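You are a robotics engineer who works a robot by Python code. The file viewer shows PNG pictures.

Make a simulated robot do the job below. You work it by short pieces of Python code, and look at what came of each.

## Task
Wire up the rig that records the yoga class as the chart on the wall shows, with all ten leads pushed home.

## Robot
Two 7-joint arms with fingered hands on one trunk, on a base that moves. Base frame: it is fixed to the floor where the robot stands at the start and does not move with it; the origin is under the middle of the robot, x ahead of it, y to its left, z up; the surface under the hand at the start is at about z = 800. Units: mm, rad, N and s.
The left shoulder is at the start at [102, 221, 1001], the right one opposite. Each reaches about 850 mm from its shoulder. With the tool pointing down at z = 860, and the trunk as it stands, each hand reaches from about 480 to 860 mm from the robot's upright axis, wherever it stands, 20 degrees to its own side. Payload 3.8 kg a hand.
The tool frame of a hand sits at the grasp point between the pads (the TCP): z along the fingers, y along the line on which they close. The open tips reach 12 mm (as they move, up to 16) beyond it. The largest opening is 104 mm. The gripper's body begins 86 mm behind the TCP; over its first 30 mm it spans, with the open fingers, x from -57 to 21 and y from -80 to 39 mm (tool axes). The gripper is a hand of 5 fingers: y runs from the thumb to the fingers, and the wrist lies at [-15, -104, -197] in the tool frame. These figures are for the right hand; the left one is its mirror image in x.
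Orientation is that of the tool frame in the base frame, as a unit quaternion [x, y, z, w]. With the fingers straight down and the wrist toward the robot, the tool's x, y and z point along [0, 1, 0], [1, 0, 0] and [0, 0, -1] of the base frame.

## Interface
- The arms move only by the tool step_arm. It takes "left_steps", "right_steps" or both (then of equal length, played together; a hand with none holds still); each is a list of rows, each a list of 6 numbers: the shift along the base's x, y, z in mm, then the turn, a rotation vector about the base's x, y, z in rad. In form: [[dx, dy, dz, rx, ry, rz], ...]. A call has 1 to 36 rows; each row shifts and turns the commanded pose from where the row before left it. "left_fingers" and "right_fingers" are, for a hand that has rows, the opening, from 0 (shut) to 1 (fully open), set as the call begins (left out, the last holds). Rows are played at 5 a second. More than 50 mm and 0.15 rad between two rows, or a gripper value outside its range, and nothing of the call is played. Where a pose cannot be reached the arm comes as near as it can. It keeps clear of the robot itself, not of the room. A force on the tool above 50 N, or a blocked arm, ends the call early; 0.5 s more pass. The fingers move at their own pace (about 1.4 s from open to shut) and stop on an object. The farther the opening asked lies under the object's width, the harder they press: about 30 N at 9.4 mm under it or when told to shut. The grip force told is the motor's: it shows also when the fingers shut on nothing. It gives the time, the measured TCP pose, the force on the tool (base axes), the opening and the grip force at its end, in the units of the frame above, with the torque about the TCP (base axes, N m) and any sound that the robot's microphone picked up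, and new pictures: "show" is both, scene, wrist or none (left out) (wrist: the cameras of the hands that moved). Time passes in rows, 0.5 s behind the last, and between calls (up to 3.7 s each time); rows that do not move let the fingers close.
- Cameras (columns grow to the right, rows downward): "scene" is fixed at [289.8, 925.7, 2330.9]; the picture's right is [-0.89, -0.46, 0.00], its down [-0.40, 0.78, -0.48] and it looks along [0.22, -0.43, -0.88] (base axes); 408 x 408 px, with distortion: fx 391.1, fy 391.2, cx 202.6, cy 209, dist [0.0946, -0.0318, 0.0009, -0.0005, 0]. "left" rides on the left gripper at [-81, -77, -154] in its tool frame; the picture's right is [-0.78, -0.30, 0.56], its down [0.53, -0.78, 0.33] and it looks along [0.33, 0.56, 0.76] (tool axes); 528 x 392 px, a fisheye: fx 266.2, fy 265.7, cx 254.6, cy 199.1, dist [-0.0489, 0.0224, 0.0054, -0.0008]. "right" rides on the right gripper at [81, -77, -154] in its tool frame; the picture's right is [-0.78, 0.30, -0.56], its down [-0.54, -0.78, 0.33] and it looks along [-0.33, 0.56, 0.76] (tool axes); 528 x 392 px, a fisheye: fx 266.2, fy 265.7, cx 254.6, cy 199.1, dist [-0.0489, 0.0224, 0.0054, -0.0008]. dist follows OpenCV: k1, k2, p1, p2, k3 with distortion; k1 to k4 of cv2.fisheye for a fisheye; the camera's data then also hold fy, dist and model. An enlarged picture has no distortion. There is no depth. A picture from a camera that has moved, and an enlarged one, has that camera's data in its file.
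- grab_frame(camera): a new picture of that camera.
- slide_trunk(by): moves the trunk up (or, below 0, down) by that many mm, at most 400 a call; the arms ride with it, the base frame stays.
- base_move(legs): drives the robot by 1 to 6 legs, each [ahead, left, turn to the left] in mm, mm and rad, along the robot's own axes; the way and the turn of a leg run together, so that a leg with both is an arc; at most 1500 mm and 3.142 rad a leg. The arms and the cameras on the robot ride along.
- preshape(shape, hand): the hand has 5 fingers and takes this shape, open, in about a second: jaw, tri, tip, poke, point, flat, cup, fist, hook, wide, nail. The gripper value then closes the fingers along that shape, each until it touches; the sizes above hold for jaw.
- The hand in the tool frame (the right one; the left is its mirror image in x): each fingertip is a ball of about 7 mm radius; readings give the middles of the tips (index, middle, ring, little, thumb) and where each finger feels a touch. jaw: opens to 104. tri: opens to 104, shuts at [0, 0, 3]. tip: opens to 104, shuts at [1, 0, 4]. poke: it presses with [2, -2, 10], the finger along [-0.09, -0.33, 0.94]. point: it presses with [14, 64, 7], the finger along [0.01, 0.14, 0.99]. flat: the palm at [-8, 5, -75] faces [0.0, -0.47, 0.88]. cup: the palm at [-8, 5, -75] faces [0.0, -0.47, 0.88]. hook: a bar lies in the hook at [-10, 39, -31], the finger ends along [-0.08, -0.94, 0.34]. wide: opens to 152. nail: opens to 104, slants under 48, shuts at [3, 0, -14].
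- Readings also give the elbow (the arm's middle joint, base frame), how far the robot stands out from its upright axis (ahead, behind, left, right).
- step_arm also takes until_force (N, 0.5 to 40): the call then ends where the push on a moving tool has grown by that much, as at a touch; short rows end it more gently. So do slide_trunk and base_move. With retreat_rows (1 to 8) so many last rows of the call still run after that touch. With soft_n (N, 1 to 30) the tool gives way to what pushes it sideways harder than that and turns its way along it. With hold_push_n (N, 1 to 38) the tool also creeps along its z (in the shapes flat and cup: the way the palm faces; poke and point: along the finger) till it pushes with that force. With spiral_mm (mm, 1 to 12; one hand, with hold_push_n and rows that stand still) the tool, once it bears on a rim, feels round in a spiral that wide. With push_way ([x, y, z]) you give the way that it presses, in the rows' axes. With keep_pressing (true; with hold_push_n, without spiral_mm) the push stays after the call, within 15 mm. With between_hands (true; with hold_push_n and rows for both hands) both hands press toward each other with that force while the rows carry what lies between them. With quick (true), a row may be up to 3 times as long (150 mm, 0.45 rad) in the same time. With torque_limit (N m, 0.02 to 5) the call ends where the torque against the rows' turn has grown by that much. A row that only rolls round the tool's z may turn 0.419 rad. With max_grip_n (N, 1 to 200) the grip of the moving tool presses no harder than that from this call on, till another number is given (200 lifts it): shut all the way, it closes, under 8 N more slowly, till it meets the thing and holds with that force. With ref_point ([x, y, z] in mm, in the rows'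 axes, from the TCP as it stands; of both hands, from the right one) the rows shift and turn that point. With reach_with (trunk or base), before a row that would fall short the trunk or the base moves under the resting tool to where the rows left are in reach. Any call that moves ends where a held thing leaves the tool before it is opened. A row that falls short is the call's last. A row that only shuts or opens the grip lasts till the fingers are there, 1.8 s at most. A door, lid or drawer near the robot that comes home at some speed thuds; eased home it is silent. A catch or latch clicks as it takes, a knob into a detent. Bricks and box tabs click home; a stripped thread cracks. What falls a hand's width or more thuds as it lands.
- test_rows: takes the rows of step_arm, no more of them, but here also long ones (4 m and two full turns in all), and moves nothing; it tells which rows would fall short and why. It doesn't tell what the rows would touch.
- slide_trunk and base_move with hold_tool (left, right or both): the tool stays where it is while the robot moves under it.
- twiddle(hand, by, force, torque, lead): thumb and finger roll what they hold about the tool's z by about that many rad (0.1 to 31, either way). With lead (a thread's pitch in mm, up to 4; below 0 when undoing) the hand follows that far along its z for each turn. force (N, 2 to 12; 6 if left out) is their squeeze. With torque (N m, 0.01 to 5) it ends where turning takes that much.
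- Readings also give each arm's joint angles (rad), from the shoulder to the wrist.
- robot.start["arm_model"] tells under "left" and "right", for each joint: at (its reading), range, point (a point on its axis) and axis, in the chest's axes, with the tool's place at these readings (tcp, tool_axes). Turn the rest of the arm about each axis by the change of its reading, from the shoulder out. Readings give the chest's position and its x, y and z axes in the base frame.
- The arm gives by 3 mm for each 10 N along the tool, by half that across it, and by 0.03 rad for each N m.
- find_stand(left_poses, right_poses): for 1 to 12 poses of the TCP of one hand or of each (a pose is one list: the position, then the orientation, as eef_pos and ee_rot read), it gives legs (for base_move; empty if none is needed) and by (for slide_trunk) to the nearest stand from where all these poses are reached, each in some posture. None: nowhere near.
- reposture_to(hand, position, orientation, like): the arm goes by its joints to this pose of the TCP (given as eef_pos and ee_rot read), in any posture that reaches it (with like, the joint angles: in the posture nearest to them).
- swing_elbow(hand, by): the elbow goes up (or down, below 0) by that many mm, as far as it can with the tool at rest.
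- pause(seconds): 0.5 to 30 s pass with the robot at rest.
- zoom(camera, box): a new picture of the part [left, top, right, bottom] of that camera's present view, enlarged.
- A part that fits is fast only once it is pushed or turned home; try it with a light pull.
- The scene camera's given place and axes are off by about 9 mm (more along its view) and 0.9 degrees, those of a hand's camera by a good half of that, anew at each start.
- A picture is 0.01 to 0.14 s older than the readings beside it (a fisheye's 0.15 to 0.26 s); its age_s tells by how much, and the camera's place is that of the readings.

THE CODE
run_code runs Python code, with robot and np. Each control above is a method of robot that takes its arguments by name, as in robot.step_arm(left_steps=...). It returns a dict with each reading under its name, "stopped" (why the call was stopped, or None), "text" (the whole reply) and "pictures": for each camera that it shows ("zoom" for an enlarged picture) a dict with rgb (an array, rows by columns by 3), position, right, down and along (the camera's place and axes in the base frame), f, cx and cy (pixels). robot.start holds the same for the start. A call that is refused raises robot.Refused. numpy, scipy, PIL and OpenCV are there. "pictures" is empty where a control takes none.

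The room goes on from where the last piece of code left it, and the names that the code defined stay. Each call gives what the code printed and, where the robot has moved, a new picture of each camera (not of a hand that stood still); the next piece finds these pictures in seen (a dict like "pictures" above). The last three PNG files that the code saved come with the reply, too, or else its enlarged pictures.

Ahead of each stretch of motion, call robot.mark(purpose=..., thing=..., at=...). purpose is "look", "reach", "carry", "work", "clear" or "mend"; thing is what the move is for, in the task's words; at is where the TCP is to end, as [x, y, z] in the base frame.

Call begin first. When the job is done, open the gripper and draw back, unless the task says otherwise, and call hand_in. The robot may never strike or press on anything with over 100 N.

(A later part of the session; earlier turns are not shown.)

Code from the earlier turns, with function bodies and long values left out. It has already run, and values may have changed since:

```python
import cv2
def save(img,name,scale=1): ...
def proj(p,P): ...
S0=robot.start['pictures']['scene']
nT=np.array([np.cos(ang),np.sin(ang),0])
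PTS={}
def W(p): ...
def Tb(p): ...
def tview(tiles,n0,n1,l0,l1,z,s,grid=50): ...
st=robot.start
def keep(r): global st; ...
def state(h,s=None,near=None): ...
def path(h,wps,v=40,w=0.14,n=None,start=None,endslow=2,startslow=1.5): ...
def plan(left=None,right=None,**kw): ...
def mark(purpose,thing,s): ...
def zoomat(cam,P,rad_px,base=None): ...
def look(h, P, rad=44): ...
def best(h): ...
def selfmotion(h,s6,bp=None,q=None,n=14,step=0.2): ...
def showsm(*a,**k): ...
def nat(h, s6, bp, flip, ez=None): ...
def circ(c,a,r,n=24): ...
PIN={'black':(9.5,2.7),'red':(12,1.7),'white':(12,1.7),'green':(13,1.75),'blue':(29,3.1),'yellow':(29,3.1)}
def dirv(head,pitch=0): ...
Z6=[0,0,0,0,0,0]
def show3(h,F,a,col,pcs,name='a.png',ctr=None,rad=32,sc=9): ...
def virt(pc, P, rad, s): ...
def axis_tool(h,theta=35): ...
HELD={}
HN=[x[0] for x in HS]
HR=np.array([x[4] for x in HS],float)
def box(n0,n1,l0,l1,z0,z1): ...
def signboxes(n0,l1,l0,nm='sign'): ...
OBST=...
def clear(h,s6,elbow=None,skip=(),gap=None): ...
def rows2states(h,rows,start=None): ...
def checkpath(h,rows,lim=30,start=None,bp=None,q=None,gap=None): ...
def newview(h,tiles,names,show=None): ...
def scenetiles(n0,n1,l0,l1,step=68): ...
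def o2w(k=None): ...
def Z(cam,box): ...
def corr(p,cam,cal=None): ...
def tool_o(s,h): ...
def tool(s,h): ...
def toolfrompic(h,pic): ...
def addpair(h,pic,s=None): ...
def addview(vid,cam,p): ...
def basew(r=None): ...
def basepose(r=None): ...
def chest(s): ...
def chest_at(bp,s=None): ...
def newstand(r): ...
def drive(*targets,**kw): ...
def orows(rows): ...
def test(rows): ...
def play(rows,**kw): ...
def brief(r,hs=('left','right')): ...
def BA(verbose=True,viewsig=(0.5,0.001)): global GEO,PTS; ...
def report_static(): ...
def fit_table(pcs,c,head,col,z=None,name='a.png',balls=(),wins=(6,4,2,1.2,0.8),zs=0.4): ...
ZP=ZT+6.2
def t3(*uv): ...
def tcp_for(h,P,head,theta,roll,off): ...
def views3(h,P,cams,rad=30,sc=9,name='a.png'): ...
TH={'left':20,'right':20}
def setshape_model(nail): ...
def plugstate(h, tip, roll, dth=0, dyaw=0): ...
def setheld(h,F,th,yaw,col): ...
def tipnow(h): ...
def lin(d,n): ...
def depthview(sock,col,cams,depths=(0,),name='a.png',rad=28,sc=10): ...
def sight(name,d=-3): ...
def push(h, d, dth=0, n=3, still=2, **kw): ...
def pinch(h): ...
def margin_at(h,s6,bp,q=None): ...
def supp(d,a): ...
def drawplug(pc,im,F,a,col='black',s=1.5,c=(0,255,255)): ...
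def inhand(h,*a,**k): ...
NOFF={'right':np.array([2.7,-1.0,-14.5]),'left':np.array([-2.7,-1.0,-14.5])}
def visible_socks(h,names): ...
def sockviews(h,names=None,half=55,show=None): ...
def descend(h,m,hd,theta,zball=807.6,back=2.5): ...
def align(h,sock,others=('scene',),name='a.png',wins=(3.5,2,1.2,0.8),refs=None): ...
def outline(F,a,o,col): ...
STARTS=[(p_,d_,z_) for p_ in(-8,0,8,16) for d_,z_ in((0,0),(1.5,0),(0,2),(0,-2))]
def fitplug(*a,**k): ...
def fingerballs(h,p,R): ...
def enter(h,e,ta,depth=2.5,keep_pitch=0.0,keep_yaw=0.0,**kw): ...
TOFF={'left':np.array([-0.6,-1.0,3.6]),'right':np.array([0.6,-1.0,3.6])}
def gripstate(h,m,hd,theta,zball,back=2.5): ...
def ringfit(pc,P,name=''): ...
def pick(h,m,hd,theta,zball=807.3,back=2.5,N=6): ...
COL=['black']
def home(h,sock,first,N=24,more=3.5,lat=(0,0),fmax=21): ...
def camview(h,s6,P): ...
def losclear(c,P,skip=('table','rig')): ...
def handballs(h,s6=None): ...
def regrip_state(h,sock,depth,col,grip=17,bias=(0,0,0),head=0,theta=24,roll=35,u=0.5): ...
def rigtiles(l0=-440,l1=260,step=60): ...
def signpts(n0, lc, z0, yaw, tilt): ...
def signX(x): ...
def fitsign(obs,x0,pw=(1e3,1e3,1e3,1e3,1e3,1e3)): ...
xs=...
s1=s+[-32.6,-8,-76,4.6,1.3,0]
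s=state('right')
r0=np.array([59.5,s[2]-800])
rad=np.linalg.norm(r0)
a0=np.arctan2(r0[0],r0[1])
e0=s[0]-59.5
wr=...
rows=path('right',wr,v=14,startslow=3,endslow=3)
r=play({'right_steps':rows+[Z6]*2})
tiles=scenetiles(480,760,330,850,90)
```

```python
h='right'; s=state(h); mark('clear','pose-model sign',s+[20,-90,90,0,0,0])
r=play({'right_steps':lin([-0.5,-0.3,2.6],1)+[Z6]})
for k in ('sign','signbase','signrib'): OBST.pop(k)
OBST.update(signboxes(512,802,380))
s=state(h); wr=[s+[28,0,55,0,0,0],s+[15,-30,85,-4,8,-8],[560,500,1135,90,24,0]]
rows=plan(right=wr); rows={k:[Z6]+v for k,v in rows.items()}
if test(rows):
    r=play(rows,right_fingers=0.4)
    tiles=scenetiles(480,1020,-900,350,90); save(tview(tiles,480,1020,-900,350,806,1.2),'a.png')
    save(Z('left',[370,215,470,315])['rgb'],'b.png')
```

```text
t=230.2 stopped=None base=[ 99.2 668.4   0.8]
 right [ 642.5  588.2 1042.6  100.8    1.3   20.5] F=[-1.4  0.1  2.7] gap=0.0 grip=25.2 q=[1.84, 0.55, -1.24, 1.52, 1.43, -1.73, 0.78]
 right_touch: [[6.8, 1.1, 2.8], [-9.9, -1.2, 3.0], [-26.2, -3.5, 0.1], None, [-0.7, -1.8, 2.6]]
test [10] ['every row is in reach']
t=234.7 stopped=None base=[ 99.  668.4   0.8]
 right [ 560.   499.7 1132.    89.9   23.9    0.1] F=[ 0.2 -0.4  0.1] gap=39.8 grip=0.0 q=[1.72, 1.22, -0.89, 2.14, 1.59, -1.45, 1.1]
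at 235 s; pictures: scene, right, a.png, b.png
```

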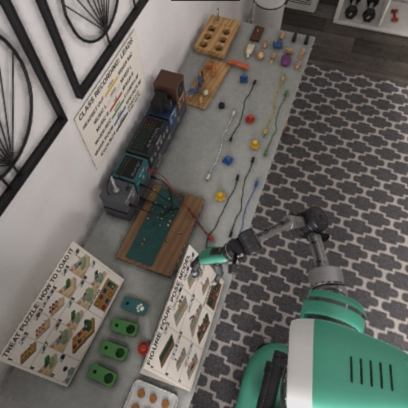

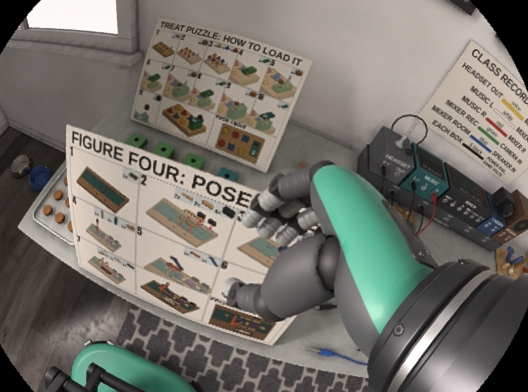

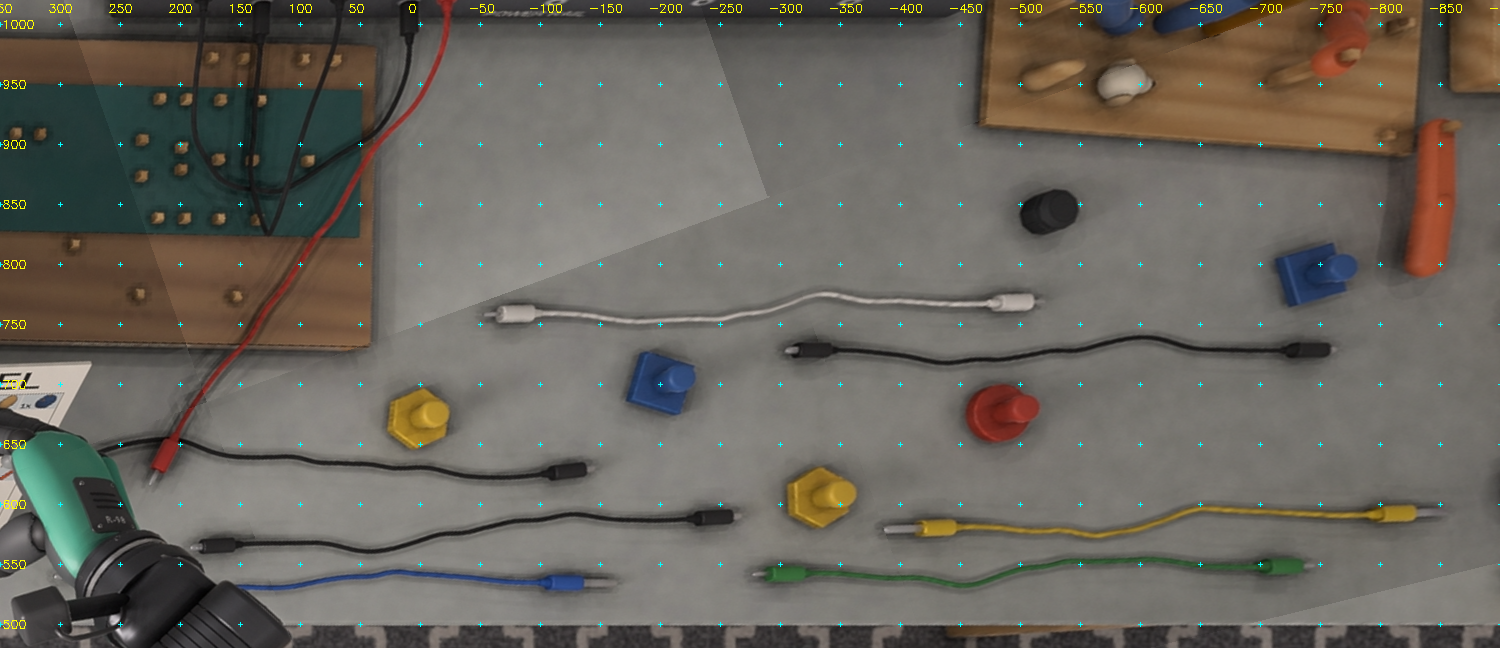

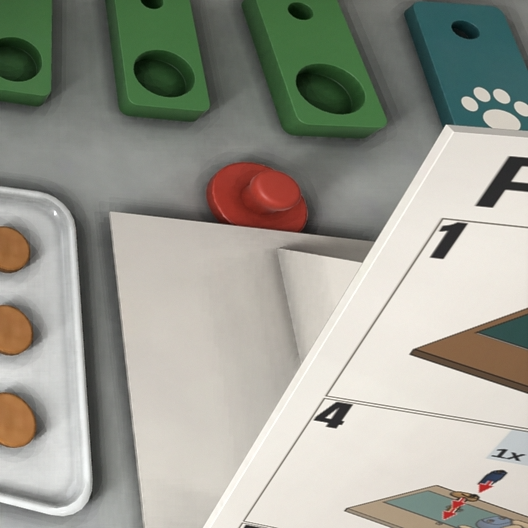

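```python
save(Z('scene',[250,60,330,140])['rgb'],'a.png',2)
g=robot.grab_frame(camera='scene')['pictures']['scene']
tiles=[corr(Z('scene',[x,y,x+140,y+140]),'scene') for x,y in ((200,268),(268,268))]
save(tview(tiles,-300,500,200,1000,150,0.9,100),'b.png'); print(st['stands out'])
save(Z('right',[380,200,528,348])['rgb'],'c.png')
```

```text
[548.0, 348.0, 577.0, 562.0]
at 235 s; pictures: a.png, b.png, c.png
```

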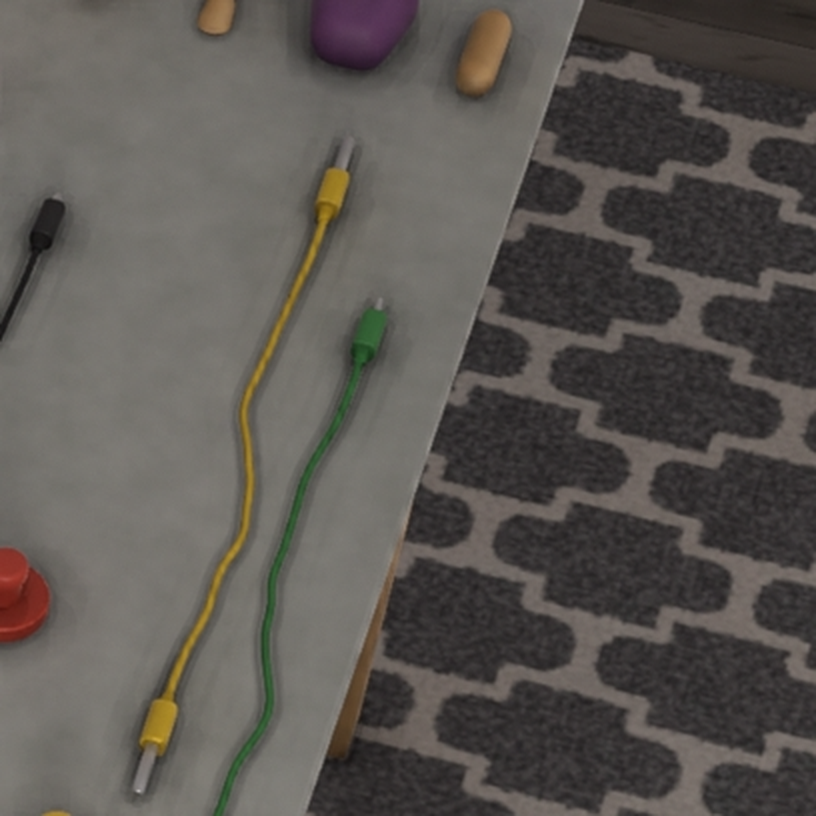

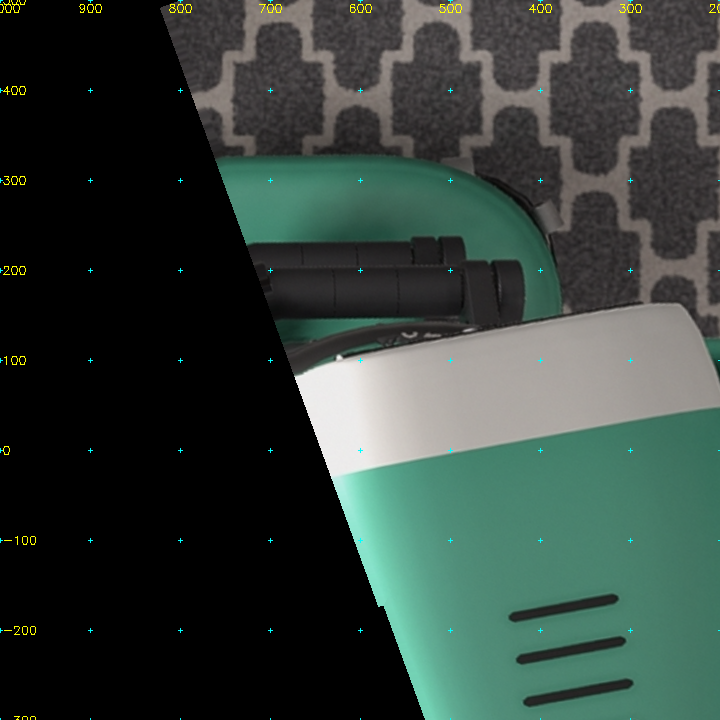

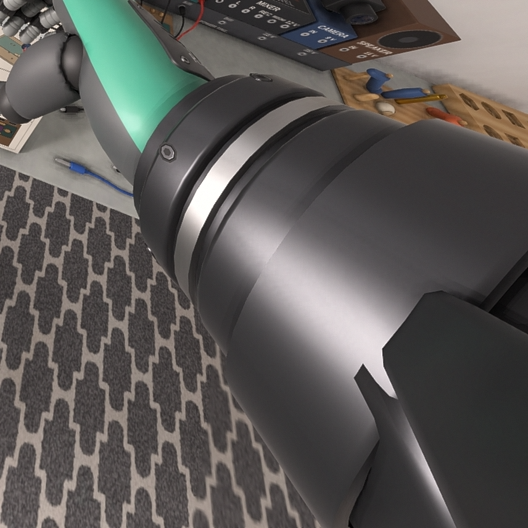

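```python
KN={'kY1':(672,3),'kB1':(700,-198),'kY2':(604,-333),'kR1':(675,-482),'kB2':(790,-740),'puck':(842,-520)}
for k,(n_,l_) in KN.items(): OBST[k]=box(n_-24,n_+24,l_-24,l_+24,790,812); OBST[k+'h']=box(n_-12,n_+12,l_-12,l_+12,790,848)
def addplug(k):
    S=Tb(PTS[k]); OBST['p'+k]=box(972,1009,S[1]-5.5,S[1]+5.5,S[2]-5.5,S[2]+5.5)
for k in ('H6','M5','MR','P5','P6'): addplug(k)
def nominal(h,nail,th,col,grip=15,u=None):
    off=(NOFF if nail else TOFF)[h]; a=axis_tool(h,th); w=np.array([-np.sin(np.radians(th))*(1 if h=='right' else -1),0,np.cos(np.radians(th))])
    return dict(F=off+w*((1.5 if nail else 4) if u is None else u)+grip*a,a=a,col=col)
def survey(h,sock,col,nail,ths,rolls,lim=15,gap=None):
    H0=HELD.get(h); setshape_model(nail); S=Tb(PTS[sock])
    for th in ths:
        HELD[h]=nominal(h,nail,th,col)
        for ro in rolls:
            s2=plugstate(h,S+[PIN[col][0],0,0],ro); print(h,sock,'nail' if nail else 'tip',th,ro,{k:v for k,v in clear(h,s2,gap=gap).items() if v[0]<lim})
    HELD[h]=H0
survey('right','P15','black',True,(20,26),(20,35,50)); survey('right','P15','black',False,(28,32,36),(10,25,35,45))
m5,hd5=fit_table([corr(zoomat('scene',W([727,-325,ZP]),34,S0),'scene')],(727,-326),90,'black')
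def tract(p0,pts):
    # pts: (n,l,z,heading) of the held plug's centre; returns the loose plug's track
    p=np.array(p0,float); out=[p.copy()]; pts=np.array(pts,float)
    for a,b in zip(pts[:-1],pts[1:]):
        for t in np.linspace(0,1,40):
            x=a+(b-a)*t; an=x[:2]-55*np.array([np.cos(np.radians(x[3])),np.sin(np.radians(x[3]))]); L=np.sqrt(max(338**2-max(x[2]-826,0)**2,100))+13
            d=p-an; D=np.linalg.norm(d)
            if D>L: p=an+d/D*L; out.append(p.copy())
    out=np.array(out); near={k:round(float(np.linalg.norm(out-np.array(c),axis=1).min())) for k,c in KN.items()}
    print('loose end ->',p.round(),'heading %.0f'%(np.degrees(np.arctan2(d[1],d[0]))%360),'slack %.0f'%(L-np.linalg.norm(p-an)),{k:v for k,v in near.items() if v<70}); return out
o=tract((727,-742),[(727,-326,807,90),(760,-335,900,60),(860,-335,930,15),(996,-333,836,0)])
```

```text
right P15 nail 20 20 {'rig': (6.3, 'iDIP'), 'speaker': (-12.2, 'cam'), 'cam': (-22.8, 'cam')}
right P15 nail 20 35 {'rig': (6.3, 'iDIP'), 'speaker': (-35.2, 'cam'), 'cam': (13.6, 'tIP')}
right P15 nail 20 50 {'table': (8.5, 'mPIP'), 'rig': (6.3, 'iDIP'), 'speaker': (-35.2, 'cam'), 'cam': (13.6, 'tIP')}
right P15 nail 26 20 {'rig': (6.8, 'iDIP'), 'speaker': (-11.2, 'cam'), 'cam': (-11.8, 'cam')}
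right P15 nail 26 35 {'table': (14.3, 'rPIP'), 'rig': (6.8, 'iDIP'), 'speaker': (-17.9, 'cam'), 'cam': (14.0, 'tIP')}
right P15 nail 26 50 {'table': (7.3, 'mPIP'), 'rig': (6.8, 'iDIP'), 'speaker': (-17.9, 'cam'), 'cam': (14.0, 'tIP')}
right P15 tip 28 10 {'rig': (8.7, 'ttip'), 'speaker': (8.7, 'tip'), 'cam': (0.9, 'cam')}
right P15 tip 28 25 {'rig': (8.7, 'ttip'), 'speaker': (-5.2, 'cam'), 'cam': (13.1, 'cam')}
right P15 tip 28 35 {'rig': (8.7, 'ttip'), 'speaker': (-5.4, 'cam')}
right P15 tip 28 45 {'rig': (8.7, 'ttip'), 'speaker': (-5.4, 'cam')}
right P15 tip 32 10 {'rig': (8.7, 'tip'), 'speaker': (8.7, 'tip'), 'cam': (13.5, 'cam')}
right P15 tip 32 25 {'rig': (8.7, 'tip'), 'speaker': (7.5, 'cam')}
right P15 tip 32 35 {'rig': (8.7, 'tip'), 'speaker': (7.4, 'cam')}
right P15 tip 32 45 {'rig': (8.7, 'tip'), 'speaker': (7.4, 'cam')}
right P15 tip 36 10 {'rig': (8.6, 'tip'), 'speaker': (8.6, 'tip')}
right P15 tip 36 25 {'rig': (8.6, 'tip'), 'speaker': (8.6, 'tip')}
right P15 tip 36 35 {'rig': (8.6, 'tip'), 'speaker': (8.6, 'tip')}
right P15 tip 36 45 {'rig': (8.6, 'tip'), 'speaker': (8.6, 'tip')}
fit score [31] sd [0.16, 0.33, 0.43] ang [0.3, 0.7] offs [-0.  0.]
plug centre [ 728.2 -325.9  806.3] heading 90.5 pitch 1.3
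loose end -> [ 755. -630.] heading 238 slack 0 {'kB2': 63}
at 235 s; pictures: a.png
```

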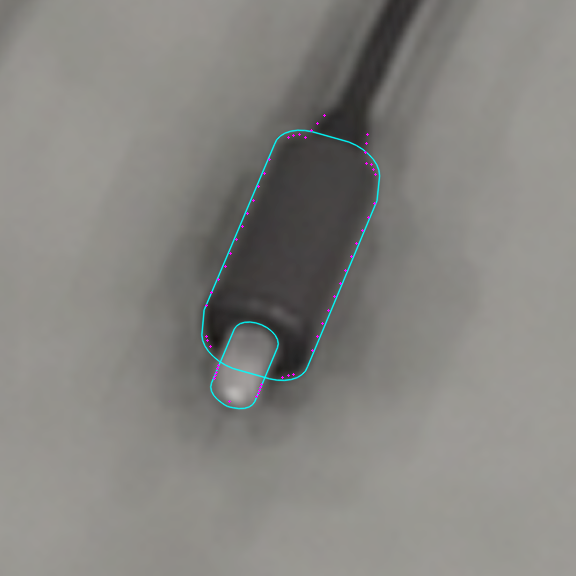

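```python
setshape_model(False); h='right'
for th in (35,38,41):
    s6=tcp_for(h,[728,-328,807.3],90,th,0,TOFF[h]); X=handballs(h,s6); z=X[:,2]-HR-800; print(th,[(HN[i],round(z[i],1)) for i in np.argsort(z)[:5]])
print(margin_at(h,tcp_for(h,[728,-328,807.3],90,37,0,TOFF[h]),(293,-140),q=np.array(st['right_joint angles'])))
mark('reach','black lead for the speaker, first plug',np.array([728,-328,805.]))
r=drive((140,130),(293,-140))
r=keep(robot.preshape(shape='tip',hand='right'))
s=gripstate(h,m5,hd5,37,838); bp=basepose()
wl=[[bp[0]+480,bp[1]+215,1010,-78,24,0]]
rows=plan(left=wl,right=[s+[0,0,60,0,0,0],s]); checkpath(h,rows['right_steps'],gap=30); setshape_model(True); checkpath('left',rows['left_steps']); setshape_model(False)
if test(rows):
    r=play(rows,right_fingers=0.23)
    pc=look(h,W(m5),44); p,R=tool(st,h)
    m2,hd2=fit_table([corr(pc,h)],m5[:2],hd5,'black',balls=fingerballs(h,p,R))
```

```text
35 [('tip', np.float64(-0.4)), ('ttip', np.float64(-0.1)), ('iDIP', np.float64(10.2)), ('rPIP', np.float64(10.3)), ('lPIP', np.float64(11.1))]
38 [('tip', np.float64(-0.4)), ('ttip', np.float64(-0.1)), ('lPIP', np.float64(7.5)), ('rPIP', np.float64(7.9)), ('iDIP', np.float64(9.8))]
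41 [('tip', np.float64(-0.4)), ('ttip', np.float64(-0.1)), ('lPIP', np.float64(3.8)), ('rPIP', np.float64(5.5)), ('iDIP', np.float64(9.3))]
(0.27, [1.91, 1.53, -2.24, 2.24, 0.95, -0.3, 1.24], [394.0, -652.0, 1096.0])
t=240.1 stopped=None base=[ 289.  -141.9   -1.2]
 left [ 791.4  175.3 1113.1  -61.3   23.8   -0.2] F=[-0.3 -0.2 -0.5] gap=20.5 grip=0.0 q=[1.89, 1.48, -1.16, 2.07, 1.41, -1.42, 1.24]
 right [ 745.5 -321.6 1131.9   88.6   24.     0.1] F=[-0.   0.6 -0.2] gap=39.8 grip=0.0 q=[1.73, 1.22, -0.89, 2.14, 1.59, -1.45, 1.1]
right rows 10 joint margin 0.16 {}
left rows 10 joint margin 0.21 {}
test [10, 10] ['every row is in reach']
t=243.5 stopped=None base=[ 288.8 -141.5   -1.2]
 left [ 768.    71.4 1010.2  -77.8   23.9    0.1] F=[-0.1  0.6 -0.4] gap=20.5 grip=0.1 q=[1.69, 1.47, -1.26, 2.31, 1.3, -1.13, 1.27]
 right [ 728.5 -331.1  840.9   90.8   37.     0.2] F=[-0.4  0.5 -0.4] gap=20.9 grip=0.0 q=[1.03, 1.54, -1.26, 2.26, 1.14, -0.4, 1.07]
fit score [32] sd [0.17, 0.14, 0.44] ang [0.4, 0.9] offs [-0.  0.]
plug centre [ 729.6 -328.2  806.2] heading 89.9 pitch 0.8
at 244 s; pictures: scene, right, left, a.png
```

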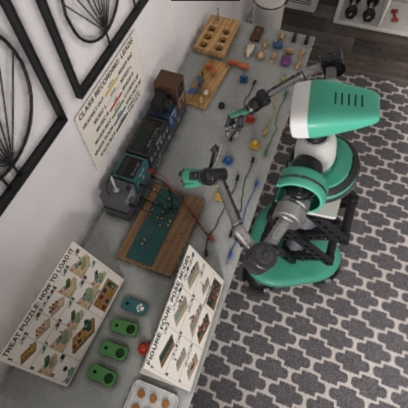

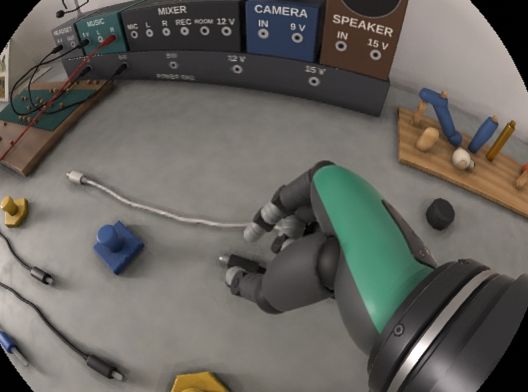

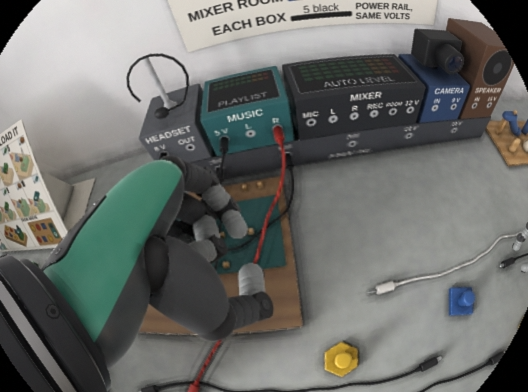

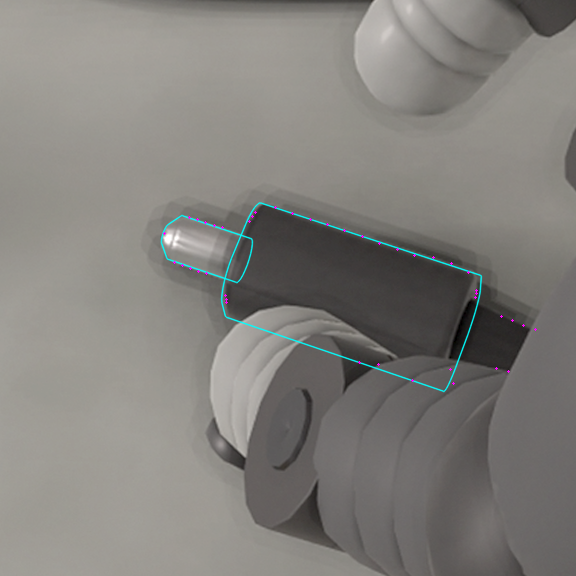

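```python
sockviews('right',['XR','REC','ROOM','X12','CIN','C9','SIN','S15','P9','P12','P15']); sockviews('left',['ML','MIC','XL','XR','REC','ROOM','X12','CIN','C9','SIN','S15','P9','P12','P15']); BA(False)
p,R=tool(st,h); m2,hd2=fit_table([corr(pc,h)],m5[:2],hd5,'black',balls=fingerballs(h,p,R),name=None)
def pick(h,m,hd,theta,zball=807.3,back=3.0,N=6):
    r=descend(h,m,hd,theta,zball,back); fz=r[h+'_mean force'][2]
    want=np.array(m)-Tb(dirv(hd))*back
    for k in range(3):
        d=want-pinch(h); d[2]=0; al=d@Tb(dirv(hd)); la=np.linalg.norm(d-al*Tb(dirv(hd)))
        if abs(al)<1.8 and la<2.5: d*=0
        dz=0 if fz>=1.8 else (-1.8 if fz<0.7 else -1.0)
        if fz>5.5: dz=(fz-3)*0.3
        if not d.any() and dz==0: break
        r=play({h+'_steps':lin(d+[0,0,dz],1)+[Z6]*2}); fz=r[h+'_mean force'][2]
    if fz>9: print('too hard, not closing'); return False
    r=play({h+'_steps':[Z6]*3},**{h+'_fingers':0.0},max_grip_n=N)
    if r[h+'_finger_force']<2.5: r=play({h+'_steps':[Z6]*2})
    print('tips',r[h+'_fingertips'][0],r[h+'_fingertips'][4],'pinch',pinch(h)); TH[h]=theta
    p,R=tool(st,h); ft=np.array(r[h+'_fingertips']); mid=(ft[0]+ft[4])/2; a=axis_tool(h,theta); HELD[h]=dict(F=mid+[0,0,2]+(13+back)*a,a=a,col=COL[0])
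    return r[h+'_finger_gap']>3.5 and r[h+'_finger_force']>2.3
COL[0]='black'; ok=pick(h,m2,hd2,37); print(ok)
if ok: inhand(h,'black',('left',))
```

```text
R18 {'XR': [-3.4, -1.7], 'REC': [-3.2, -1.7], 'ROOM': [-3.2, -1.7], 'X12': [-3.0, -1.7], 'CIN': [-2.8, -1.6], 'C9': [-2.7, -1.5], 'SIN': [-2.6, -1.5], 'S15': [-2.6, -1.5], 'P9': [-3.4, -1.6], 'P12': [-2.9, -1.6], 'P15': [-2.7, -1.5]}
L19 {'ML': [-1.8, -1.0], 'MIC': [-1.8, -1.0], 'XL': [-1.8, -0.9], 'XR': [-1.8, -0.9], 'REC': [-1.9, -0.9], 'ROOM': [-1.9, -0.9], 'X12': [-2.0, -0.9], 'CIN': [-1.6, -0.5], 'C9': [-1.7, -0.5], 'SIN': [-1.8, -0.5], 'S15': [-1.8, -0.5], 'P9': [-1.8, -0.8], 'P12': [-1.8, -0.8], 'P15': [-1.6, -0.4]}
GEO [ 133.1 1165.5 1008.8  901.3  835.4] cost 128.8 stands [[1.1, 1.6, -0.3], [0.7, 2.6, -0.4]] +- [1.2 1.8 2.5] last views {'R18': [-0.3, -0.3, -1.0, 1.4, -0.8, -0.6], 'L19': [-0.0, -0.5, -0.2, 0.5, -0.2, 0.6]}
fit score [32] sd [0.17, 0.14, 0.44] ang [0.4, 0.9] offs [-0.  0.]
plug centre [ 729.4 -326.1  806.2] heading 89.9 pitch 0.8
t=245.2 stopped=None base=[ 288.6 -139.6   -1.2]
 right [ 730.8 -331.8  811.8   89.9   36.8   -0.1] F=[-0.5 -0.5  4.7] gap=24.7 grip=0.1 q=[0.98, 1.5, -1.29, 2.21, 1.01, -0.34, 1.14]
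 right_touch: [[-4.9, 18.8, 11.0], None, None, None, [-5.4, -22.2, 11.7]]
pinch [ 729.4 -328.8  809.8] want [ 729.4 -326.1  806.2]
t=246.3 stopped=None base=[ 288.5 -139.7   -1.2]
 right [ 731.1 -331.8  812.1   89.9   36.8   -0.1] F=[ 0.5 -0.3  5. ] gap=6.4 grip=5.5 q=[0.98, 1.5, -1.28, 2.21, 1.02, -0.34, 1.14]
 right_touch: [[-1.1, 5.7, 7.3], None, None, None, [-1.7, -13.3, 8.3]]
tips [1.3, 9.8, 4.3] [0.9, -14.2, 2.8] pinch [ 728.9 -328.8  809.9]
True
fit score [43, 42, 42, 42] sd [0.24, 0.19, 0.63] ang [0.5, 1.1] offs [-0.   0.  -0.6 -1.6]
t 246.3 front in tool [14.4 -2.6 17.7] theta 35.5 yaw -1.1 grip from front 19.0 axis off pinch [-2.2 -0.   3.1] tip [ 727.7 -300.9  806.4] axis [-0.016, 1.0, 0.025]
at 246 s; pictures: scene, right, a.png
```

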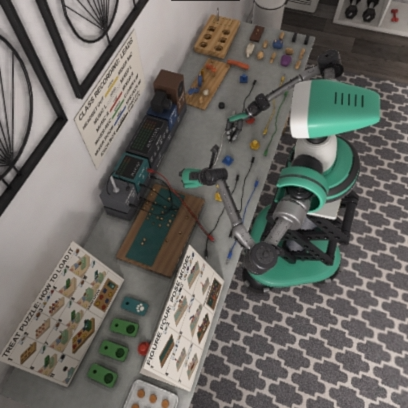

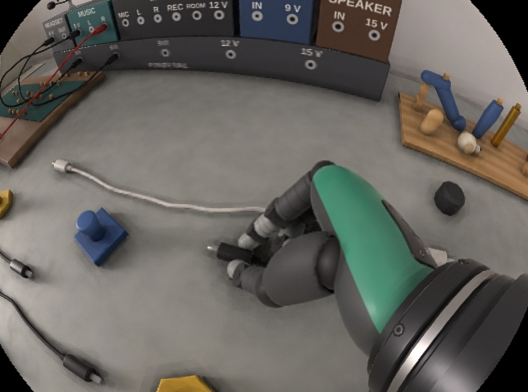

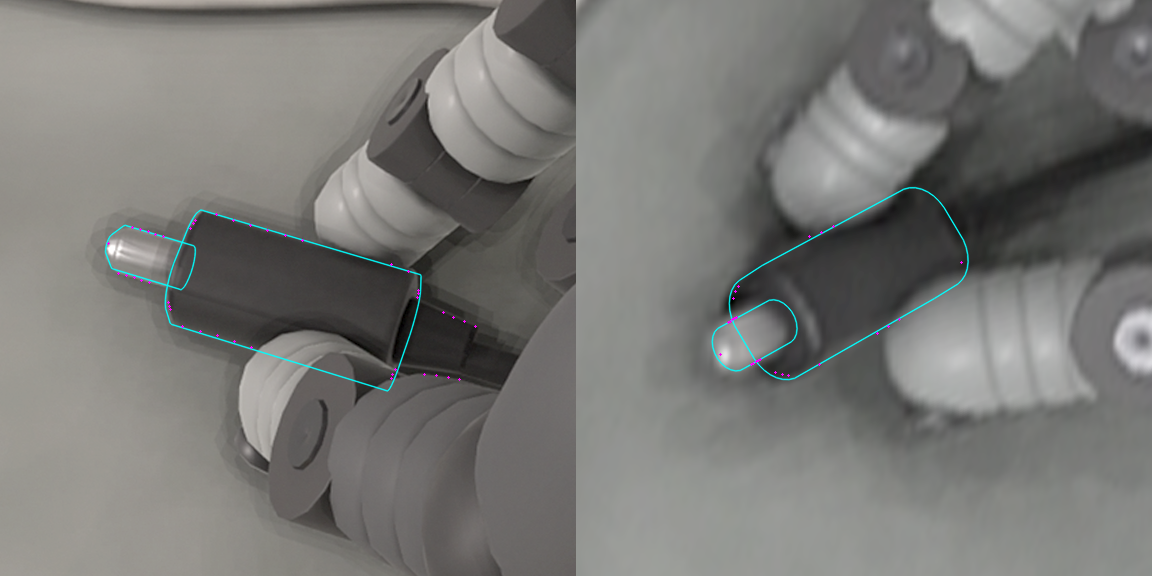

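```python
s=state(h); S=Tb(PTS['P15']); sT=plugstate(h,S+[-11,0,0],30); print(sT); mark('carry','black lead to the power rail 15 V',sT)
wr=[s+[0,0,22,0,0,0],[775,-332,875,58,37,8],[880,-331,880,14,36,24],sT+[-22,0,6,0,0,0],sT]
rows=plan(right=wr); checkpath(h,rows['right_steps'])
if test(rows):
    r=play({'right_steps':rows['right_steps']+[Z6]})
    if r['right_finger_gap']>3.5:
        e,ta=align(h,'P15',('left','scene'))
```

```text
[ 966.4 -338.4  839.6   -1.3   34.9   30. ]
right rows 16 joint margin 0.16 {'table': (14.4, 'tip', 1)}
test [16] ['every row is in reach']
t=250.3 stopped=None base=[ 288.6 -139.6   -1.2]
 right [ 967.6 -338.8  836.    -1.8   34.8   29.9] F=[ 0.2 -0.8 -0.8] gap=7.2 grip=3.0 q=[1.29, 0.64, -1.17, 1.45, 0.72, -1.42, 2.68]
 right_touch: [[0.5, 4.9, 5.0], None, None, None, [1.3, -7.4, 3.7]]
fit score [73, 73, 73, 73] sd [0.12, 0.11, 0.23] ang [0.2, 0.3] offs [-0.   0.   0.   0.   0.1  0.1]
rings [('right', 0.93, [0.4, 2.2, 0.5]), ('left', 0.91, [1.5, 1.2, -0.0]), ('scene', 0.93, [-1.8, -0.4, -0.4])]
tip - socket [-9.5 -4.2 -5.6] yaw 0.3 pitch -2.4 | theta in hand 37.9 grip from front 19.1 off pinch [-2.5  0.7  3.2] | by readings [-9.9 -0.8 -5.3]
at 250 s; pictures: scene, right, a.png
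```

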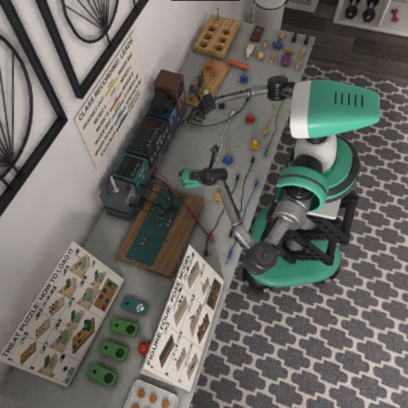

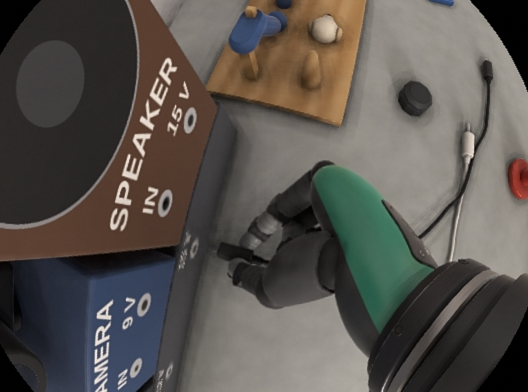

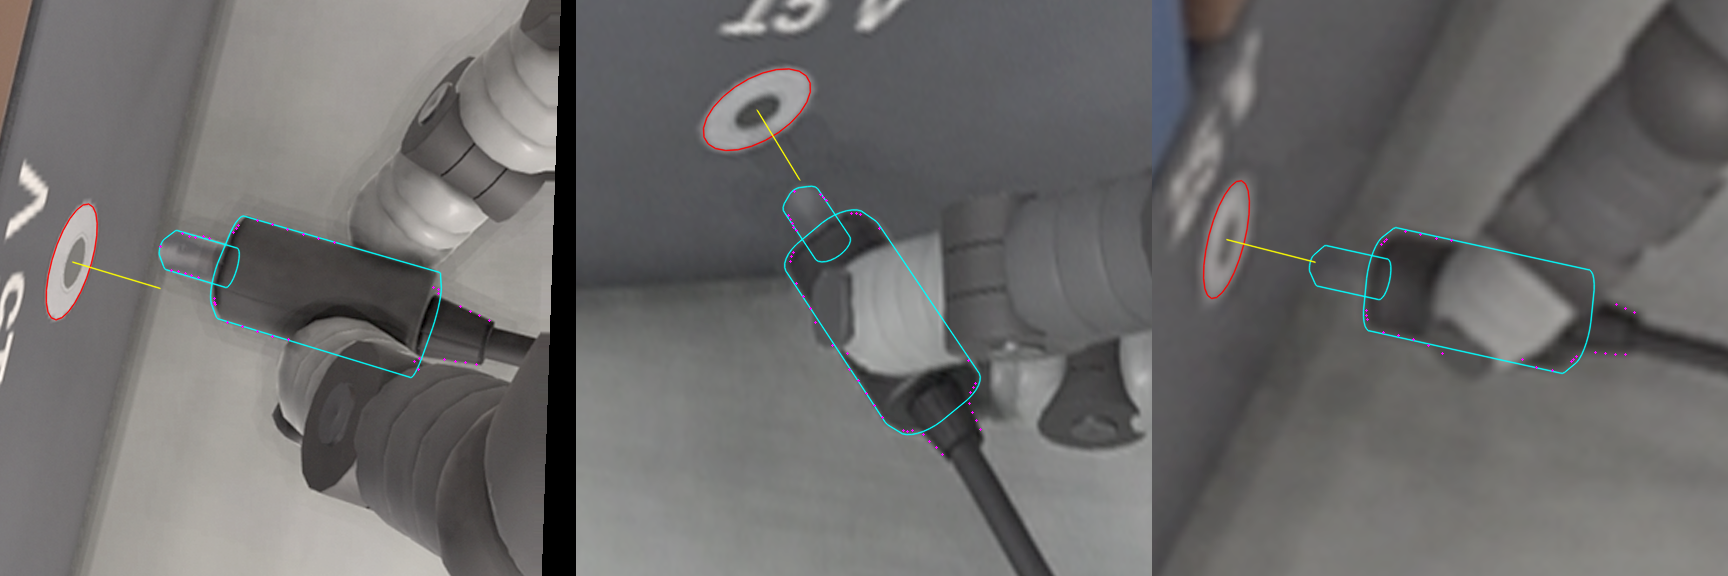

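```python
def realign(h,sock,others,starts=((0,0,0),(0,-1.5,0),(0,0,-1.2),(0,0,1.2)),wins=(2,1.2,0.8),**k):
    ST=list(STARTS); STARTS[:]=list(starts)
    try: return align(h,sock,others,wins=wins,**k)
    finally: STARTS[:]=ST
mark('work','black lead into the power rail 15 V',plugstate(h,S+[9.5,0,0],30))
r=enter(h,e,ta,-3.0)
e,ta=realign(h,'P15',('left','scene'))
```

```text
t=251.6 stopped=None base=[ 288.6 -139.6   -1.2]
 right [ 971.5 -333.9  841.1   -1.    37.4   30.1] F=[-0.1  0.   0. ] gap=6.1 grip=3.2 q=[1.29, 0.63, -1.17, 1.46, 0.68, -1.41, 2.71]
 right_touch: [[0.4, 4.8, 4.9], None, None, None, [0.6, -7.9, 4.4]]
fit score [68, 68, 68, 67] sd [0.12, 0.11, 0.24] ang [0.2, 0.4] offs [ 0.   0.   0.   0.1 -0.2 -0. ]
rings [('right', 0.93, [-0.6, 3.3, 0.2]), ('left', 0.85, [1.5, 1.2, -0.0]), ('scene', 0.94, [-1.8, -0.5, -0.3])]
tip - socket [-4.6  1.3  1.5] yaw 2.2 pitch 1.2 | theta in hand 37.9 grip from front 19.6 off pinch [-3.1  0.9  4. ] | by readings [-5.3  5.4  0.7]
at 252 s; pictures: scene, right, a.png
```

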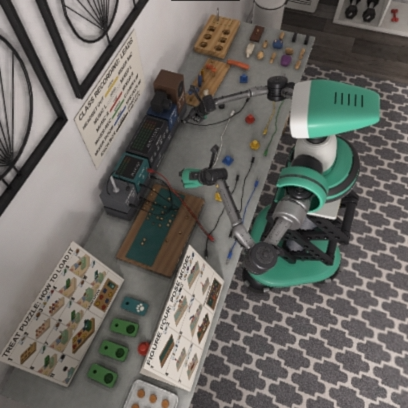

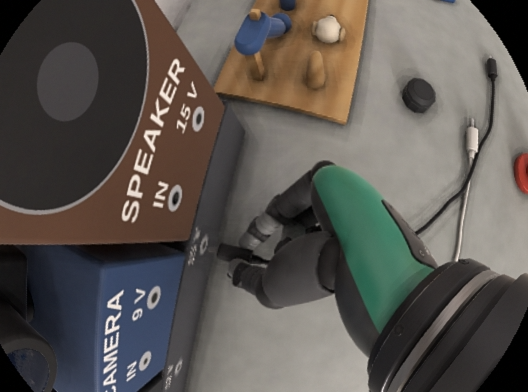

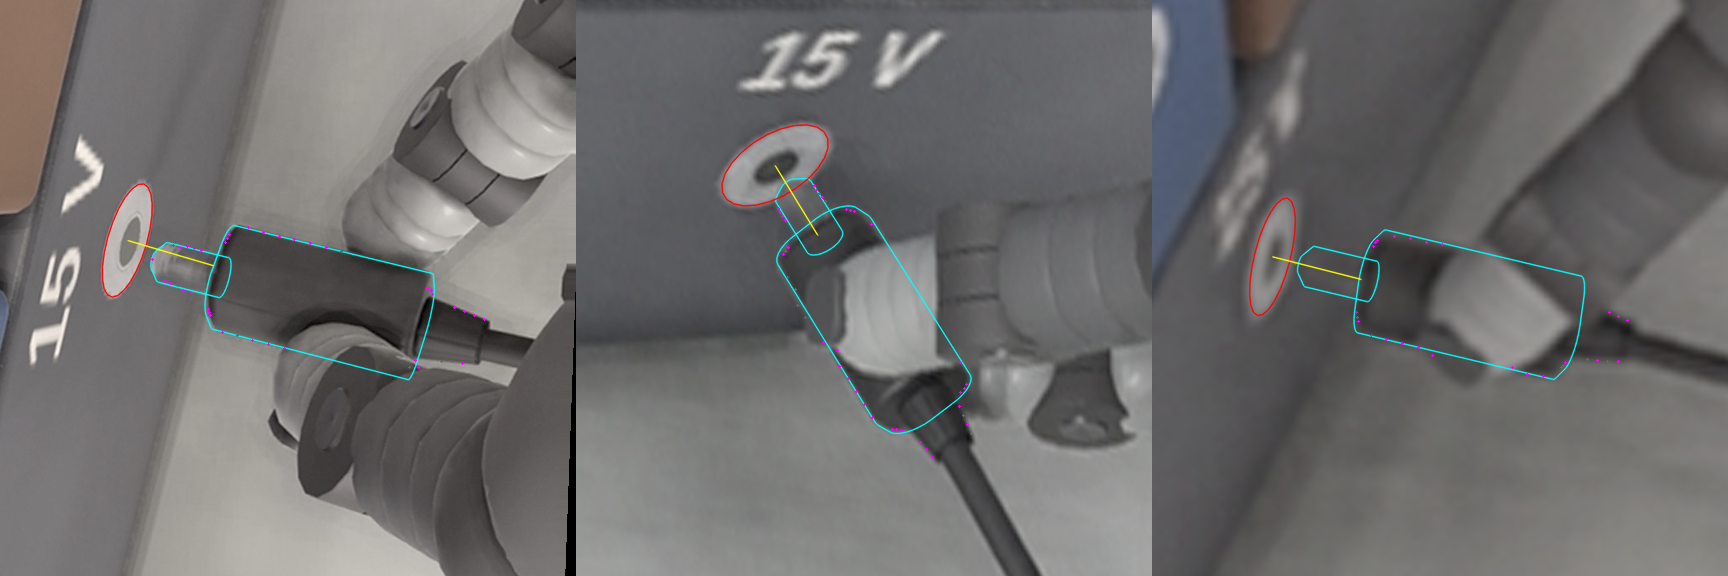

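```python
r=enter(h,e*[1,1.1,1.0],ta,2.8,keep_pitch=1.0,keep_yaw=1.5)
e,ta=realign(h,'P15',('left','scene'))
```

```text
t=253.5 stopped=None base=[ 288.6 -139.6   -1.2]
 right [ 979.4 -335.1  841.2   -1.3   37.5   30. ] F=[-2.4 -0.5 -0.2] gap=6.8 grip=6.5 q=[1.3, 0.61, -1.16, 1.42, 0.68, -1.4, 2.7]
 right_touch: [[0.4, 4.6, 4.4], None, None, None, [0.8, -7.4, 3.9]]
fit score [67, 67, 67, 66] sd [0.12, 0.11, 0.24] ang [0.2, 0.4] offs [ 0.   0.   0.   0.  -0.2 -0.1]
rings [('right', 0.84, [-1.1, 3.6, 0.1]), ('left', 0.82, [1.7, 1.4, -0.1]), ('scene', 0.81, [-1.7, -0.3, -0.4])]
tip - socket [ 1.4 -0.1  0.1] yaw 2.2 pitch 1.2 | theta in hand 38.2 grip from front 19.0 off pinch [-3.1  0.5  4. ] | by readings [1.7 4.1 0.4]
at 253 s; pictures: scene, right, a.png
```

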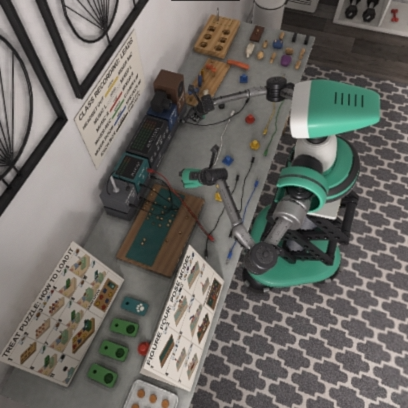

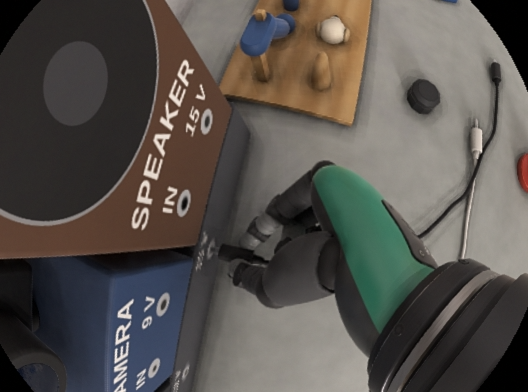

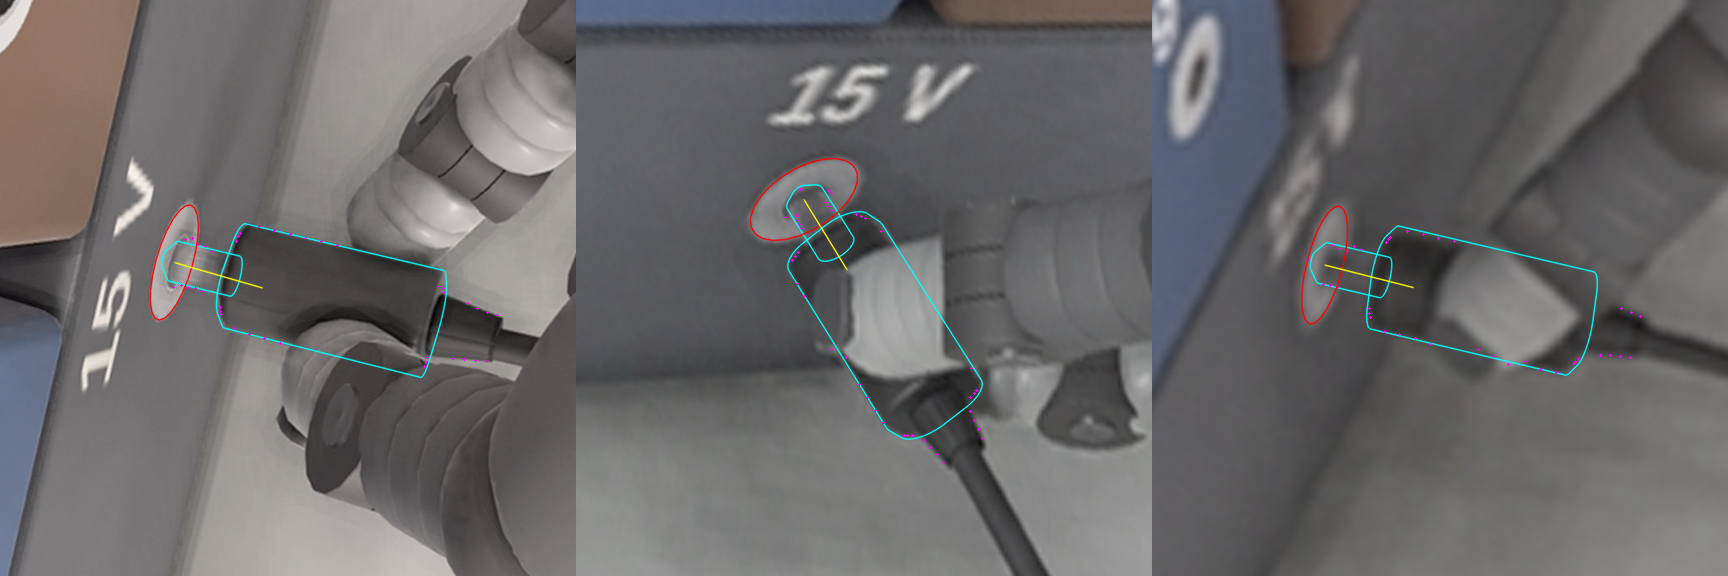

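```python
snap=home(h,'P15',13.5,N=22,lat=(0,-0.5))
e,ta=realign(h,'P15',('left','scene'),starts=((0,0,0),(0,-2,0),(0,-4,0),(0,-2,-1.5),(0,-4,-1.5)))
```

```text
t=255.5 stopped=None base=[ 288.6 -139.7   -1.2]
 right [ 988.8 -340.   842.9   -1.6   37.6   30. ] F=[-7.9 -4.6  5.7] gap=3.5 grip=21.4 q=[1.31, 0.58, -1.16, 1.36, 0.68, -1.39, 2.67]
 right_touch: [[-2.4, 1.5, 6.0], None, None, None, [-4.7, -5.6, 4.5]]
pinch-S [-18.8  -4.7   7.2] snap False
fit score [29, 28, 25, 25] sd [0.16, 0.12, 0.3] ang [0.3, 0.6] offs [-0.1 -0.  -0.1  0.   0.2  0.1]
rings [('right', 0.61, [-1.1, 3.6, 0.1]), ('left', 0.81, [0.2, 0.0, 0.1]), ('scene', 0.8, [-1.7, -0.2, -0.5])]
tip - socket [10.7 -5.5 -1.5] yaw 0.7 pitch -2.8 | theta in hand 41.0 grip from front 19.5 off pinch [-3.9  1.   4.5] | by readings [ 9.8 -2.3  0.1]
at 256 s; pictures: scene, right, a.png
```

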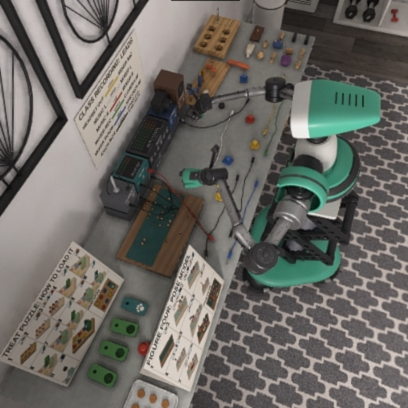

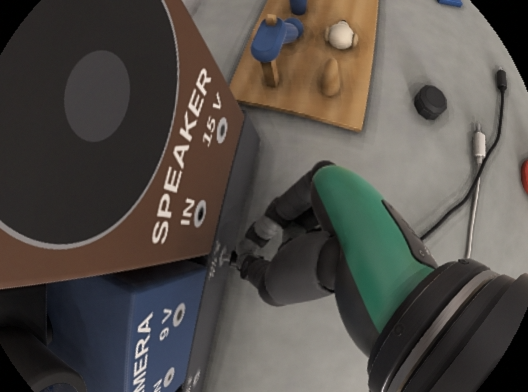

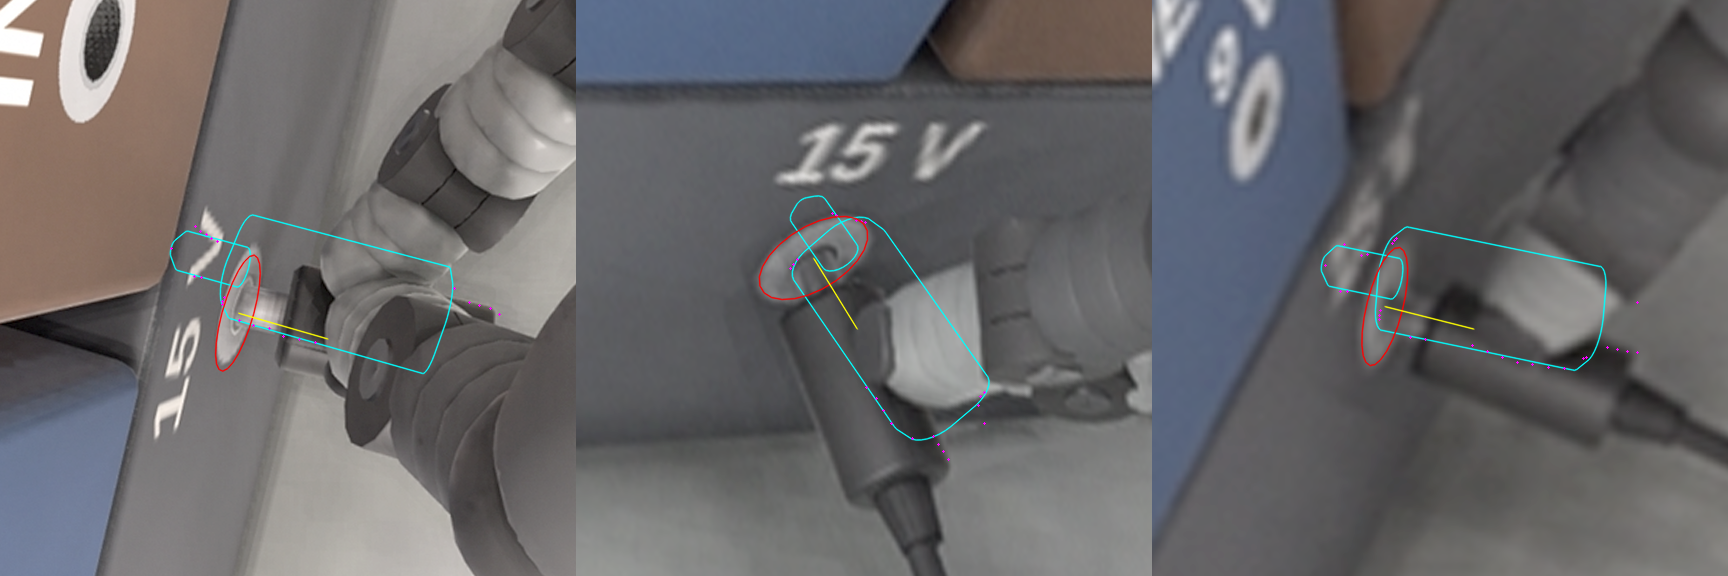

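```python
def setin(h,sock,depth,col,bias=(0,0,0)):
    p,R=tool(st,h); F=PTS[sock]-(PIN[col][0]-depth)*nT+W(np.array(bias,float)); HELD[h]=dict(F=R.T@(F-p),a=R.T@nT,col=col)
def fitin(sock,col,cams,depth,hh=None,name='a.png',wins=(2.5,1.5,0.8)):
    # a plug standing in its socket: depth and tilt
    P=PTS[sock]; L=PIN[col][0]; pcs=[]; offs=[]; info=[]
    for c in cams:
        pc=corr(zoomat('scene',P-18*nT,34,S0) if c=='scene' else look(c,P-18*nT,58 if c==hh else 44),c); d,mx=ringfit(pc,P); ok=mx>0.6
        if ok: pc['position']=pc['position']-d
        offs.append(0.2 if ok else 1.5); pcs.append(pc); info.append((c,round(mx,2),Tb(d).round(1).tolist()))
    def prior(F,a):
        t=((P-F)@nT)/(a@nT); x=Tb(F+t*a-P); return np.array([x[1]/0.3,x[2]/0.3,Tb(a)[1]/0.1,Tb(a)[2]/0.1])
    balls=fingerballs(hh,*tool(st,hh)) if hh else []
    F,a=fitplug(pcs,P-(L-depth)*nT,nT,col,prior,balls,offs=offs,name=name,wins=wins,starts=[(0,0,0),(0,2,0),(0,-2,0)],rad=36 if L<20 else 46,sc=8)
    d=(F+L*a-P)@nT; ta=Tb(a); print(info,'depth %.1f of %.1f yaw %.1f pitch %.1f'%(d,L,np.degrees(np.arctan2(ta[1],ta[0])),np.degrees(np.arcsin(ta[2])))); return d,ta
d,ta=fitin('P15','black',['right','left','scene'],4,h)
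```

```text
fit score [28, 25, 20] sd [0.17, 0.15, 0.2] ang [0.4, 0.5] offs [ 0.1 -0.2 -0.2 -0.3  0.2  0.1]
[('right', 0.61, [-1.1, 3.6, 0.1]), ('left', 0.81, [0.3, 0.1, 0.1]), ('scene', 0.79, [-1.7, -0.4, -0.4])] depth 2.6 of 9.5 yaw 1.5 pitch 1.2
at 256 s; pictures: a.png
```

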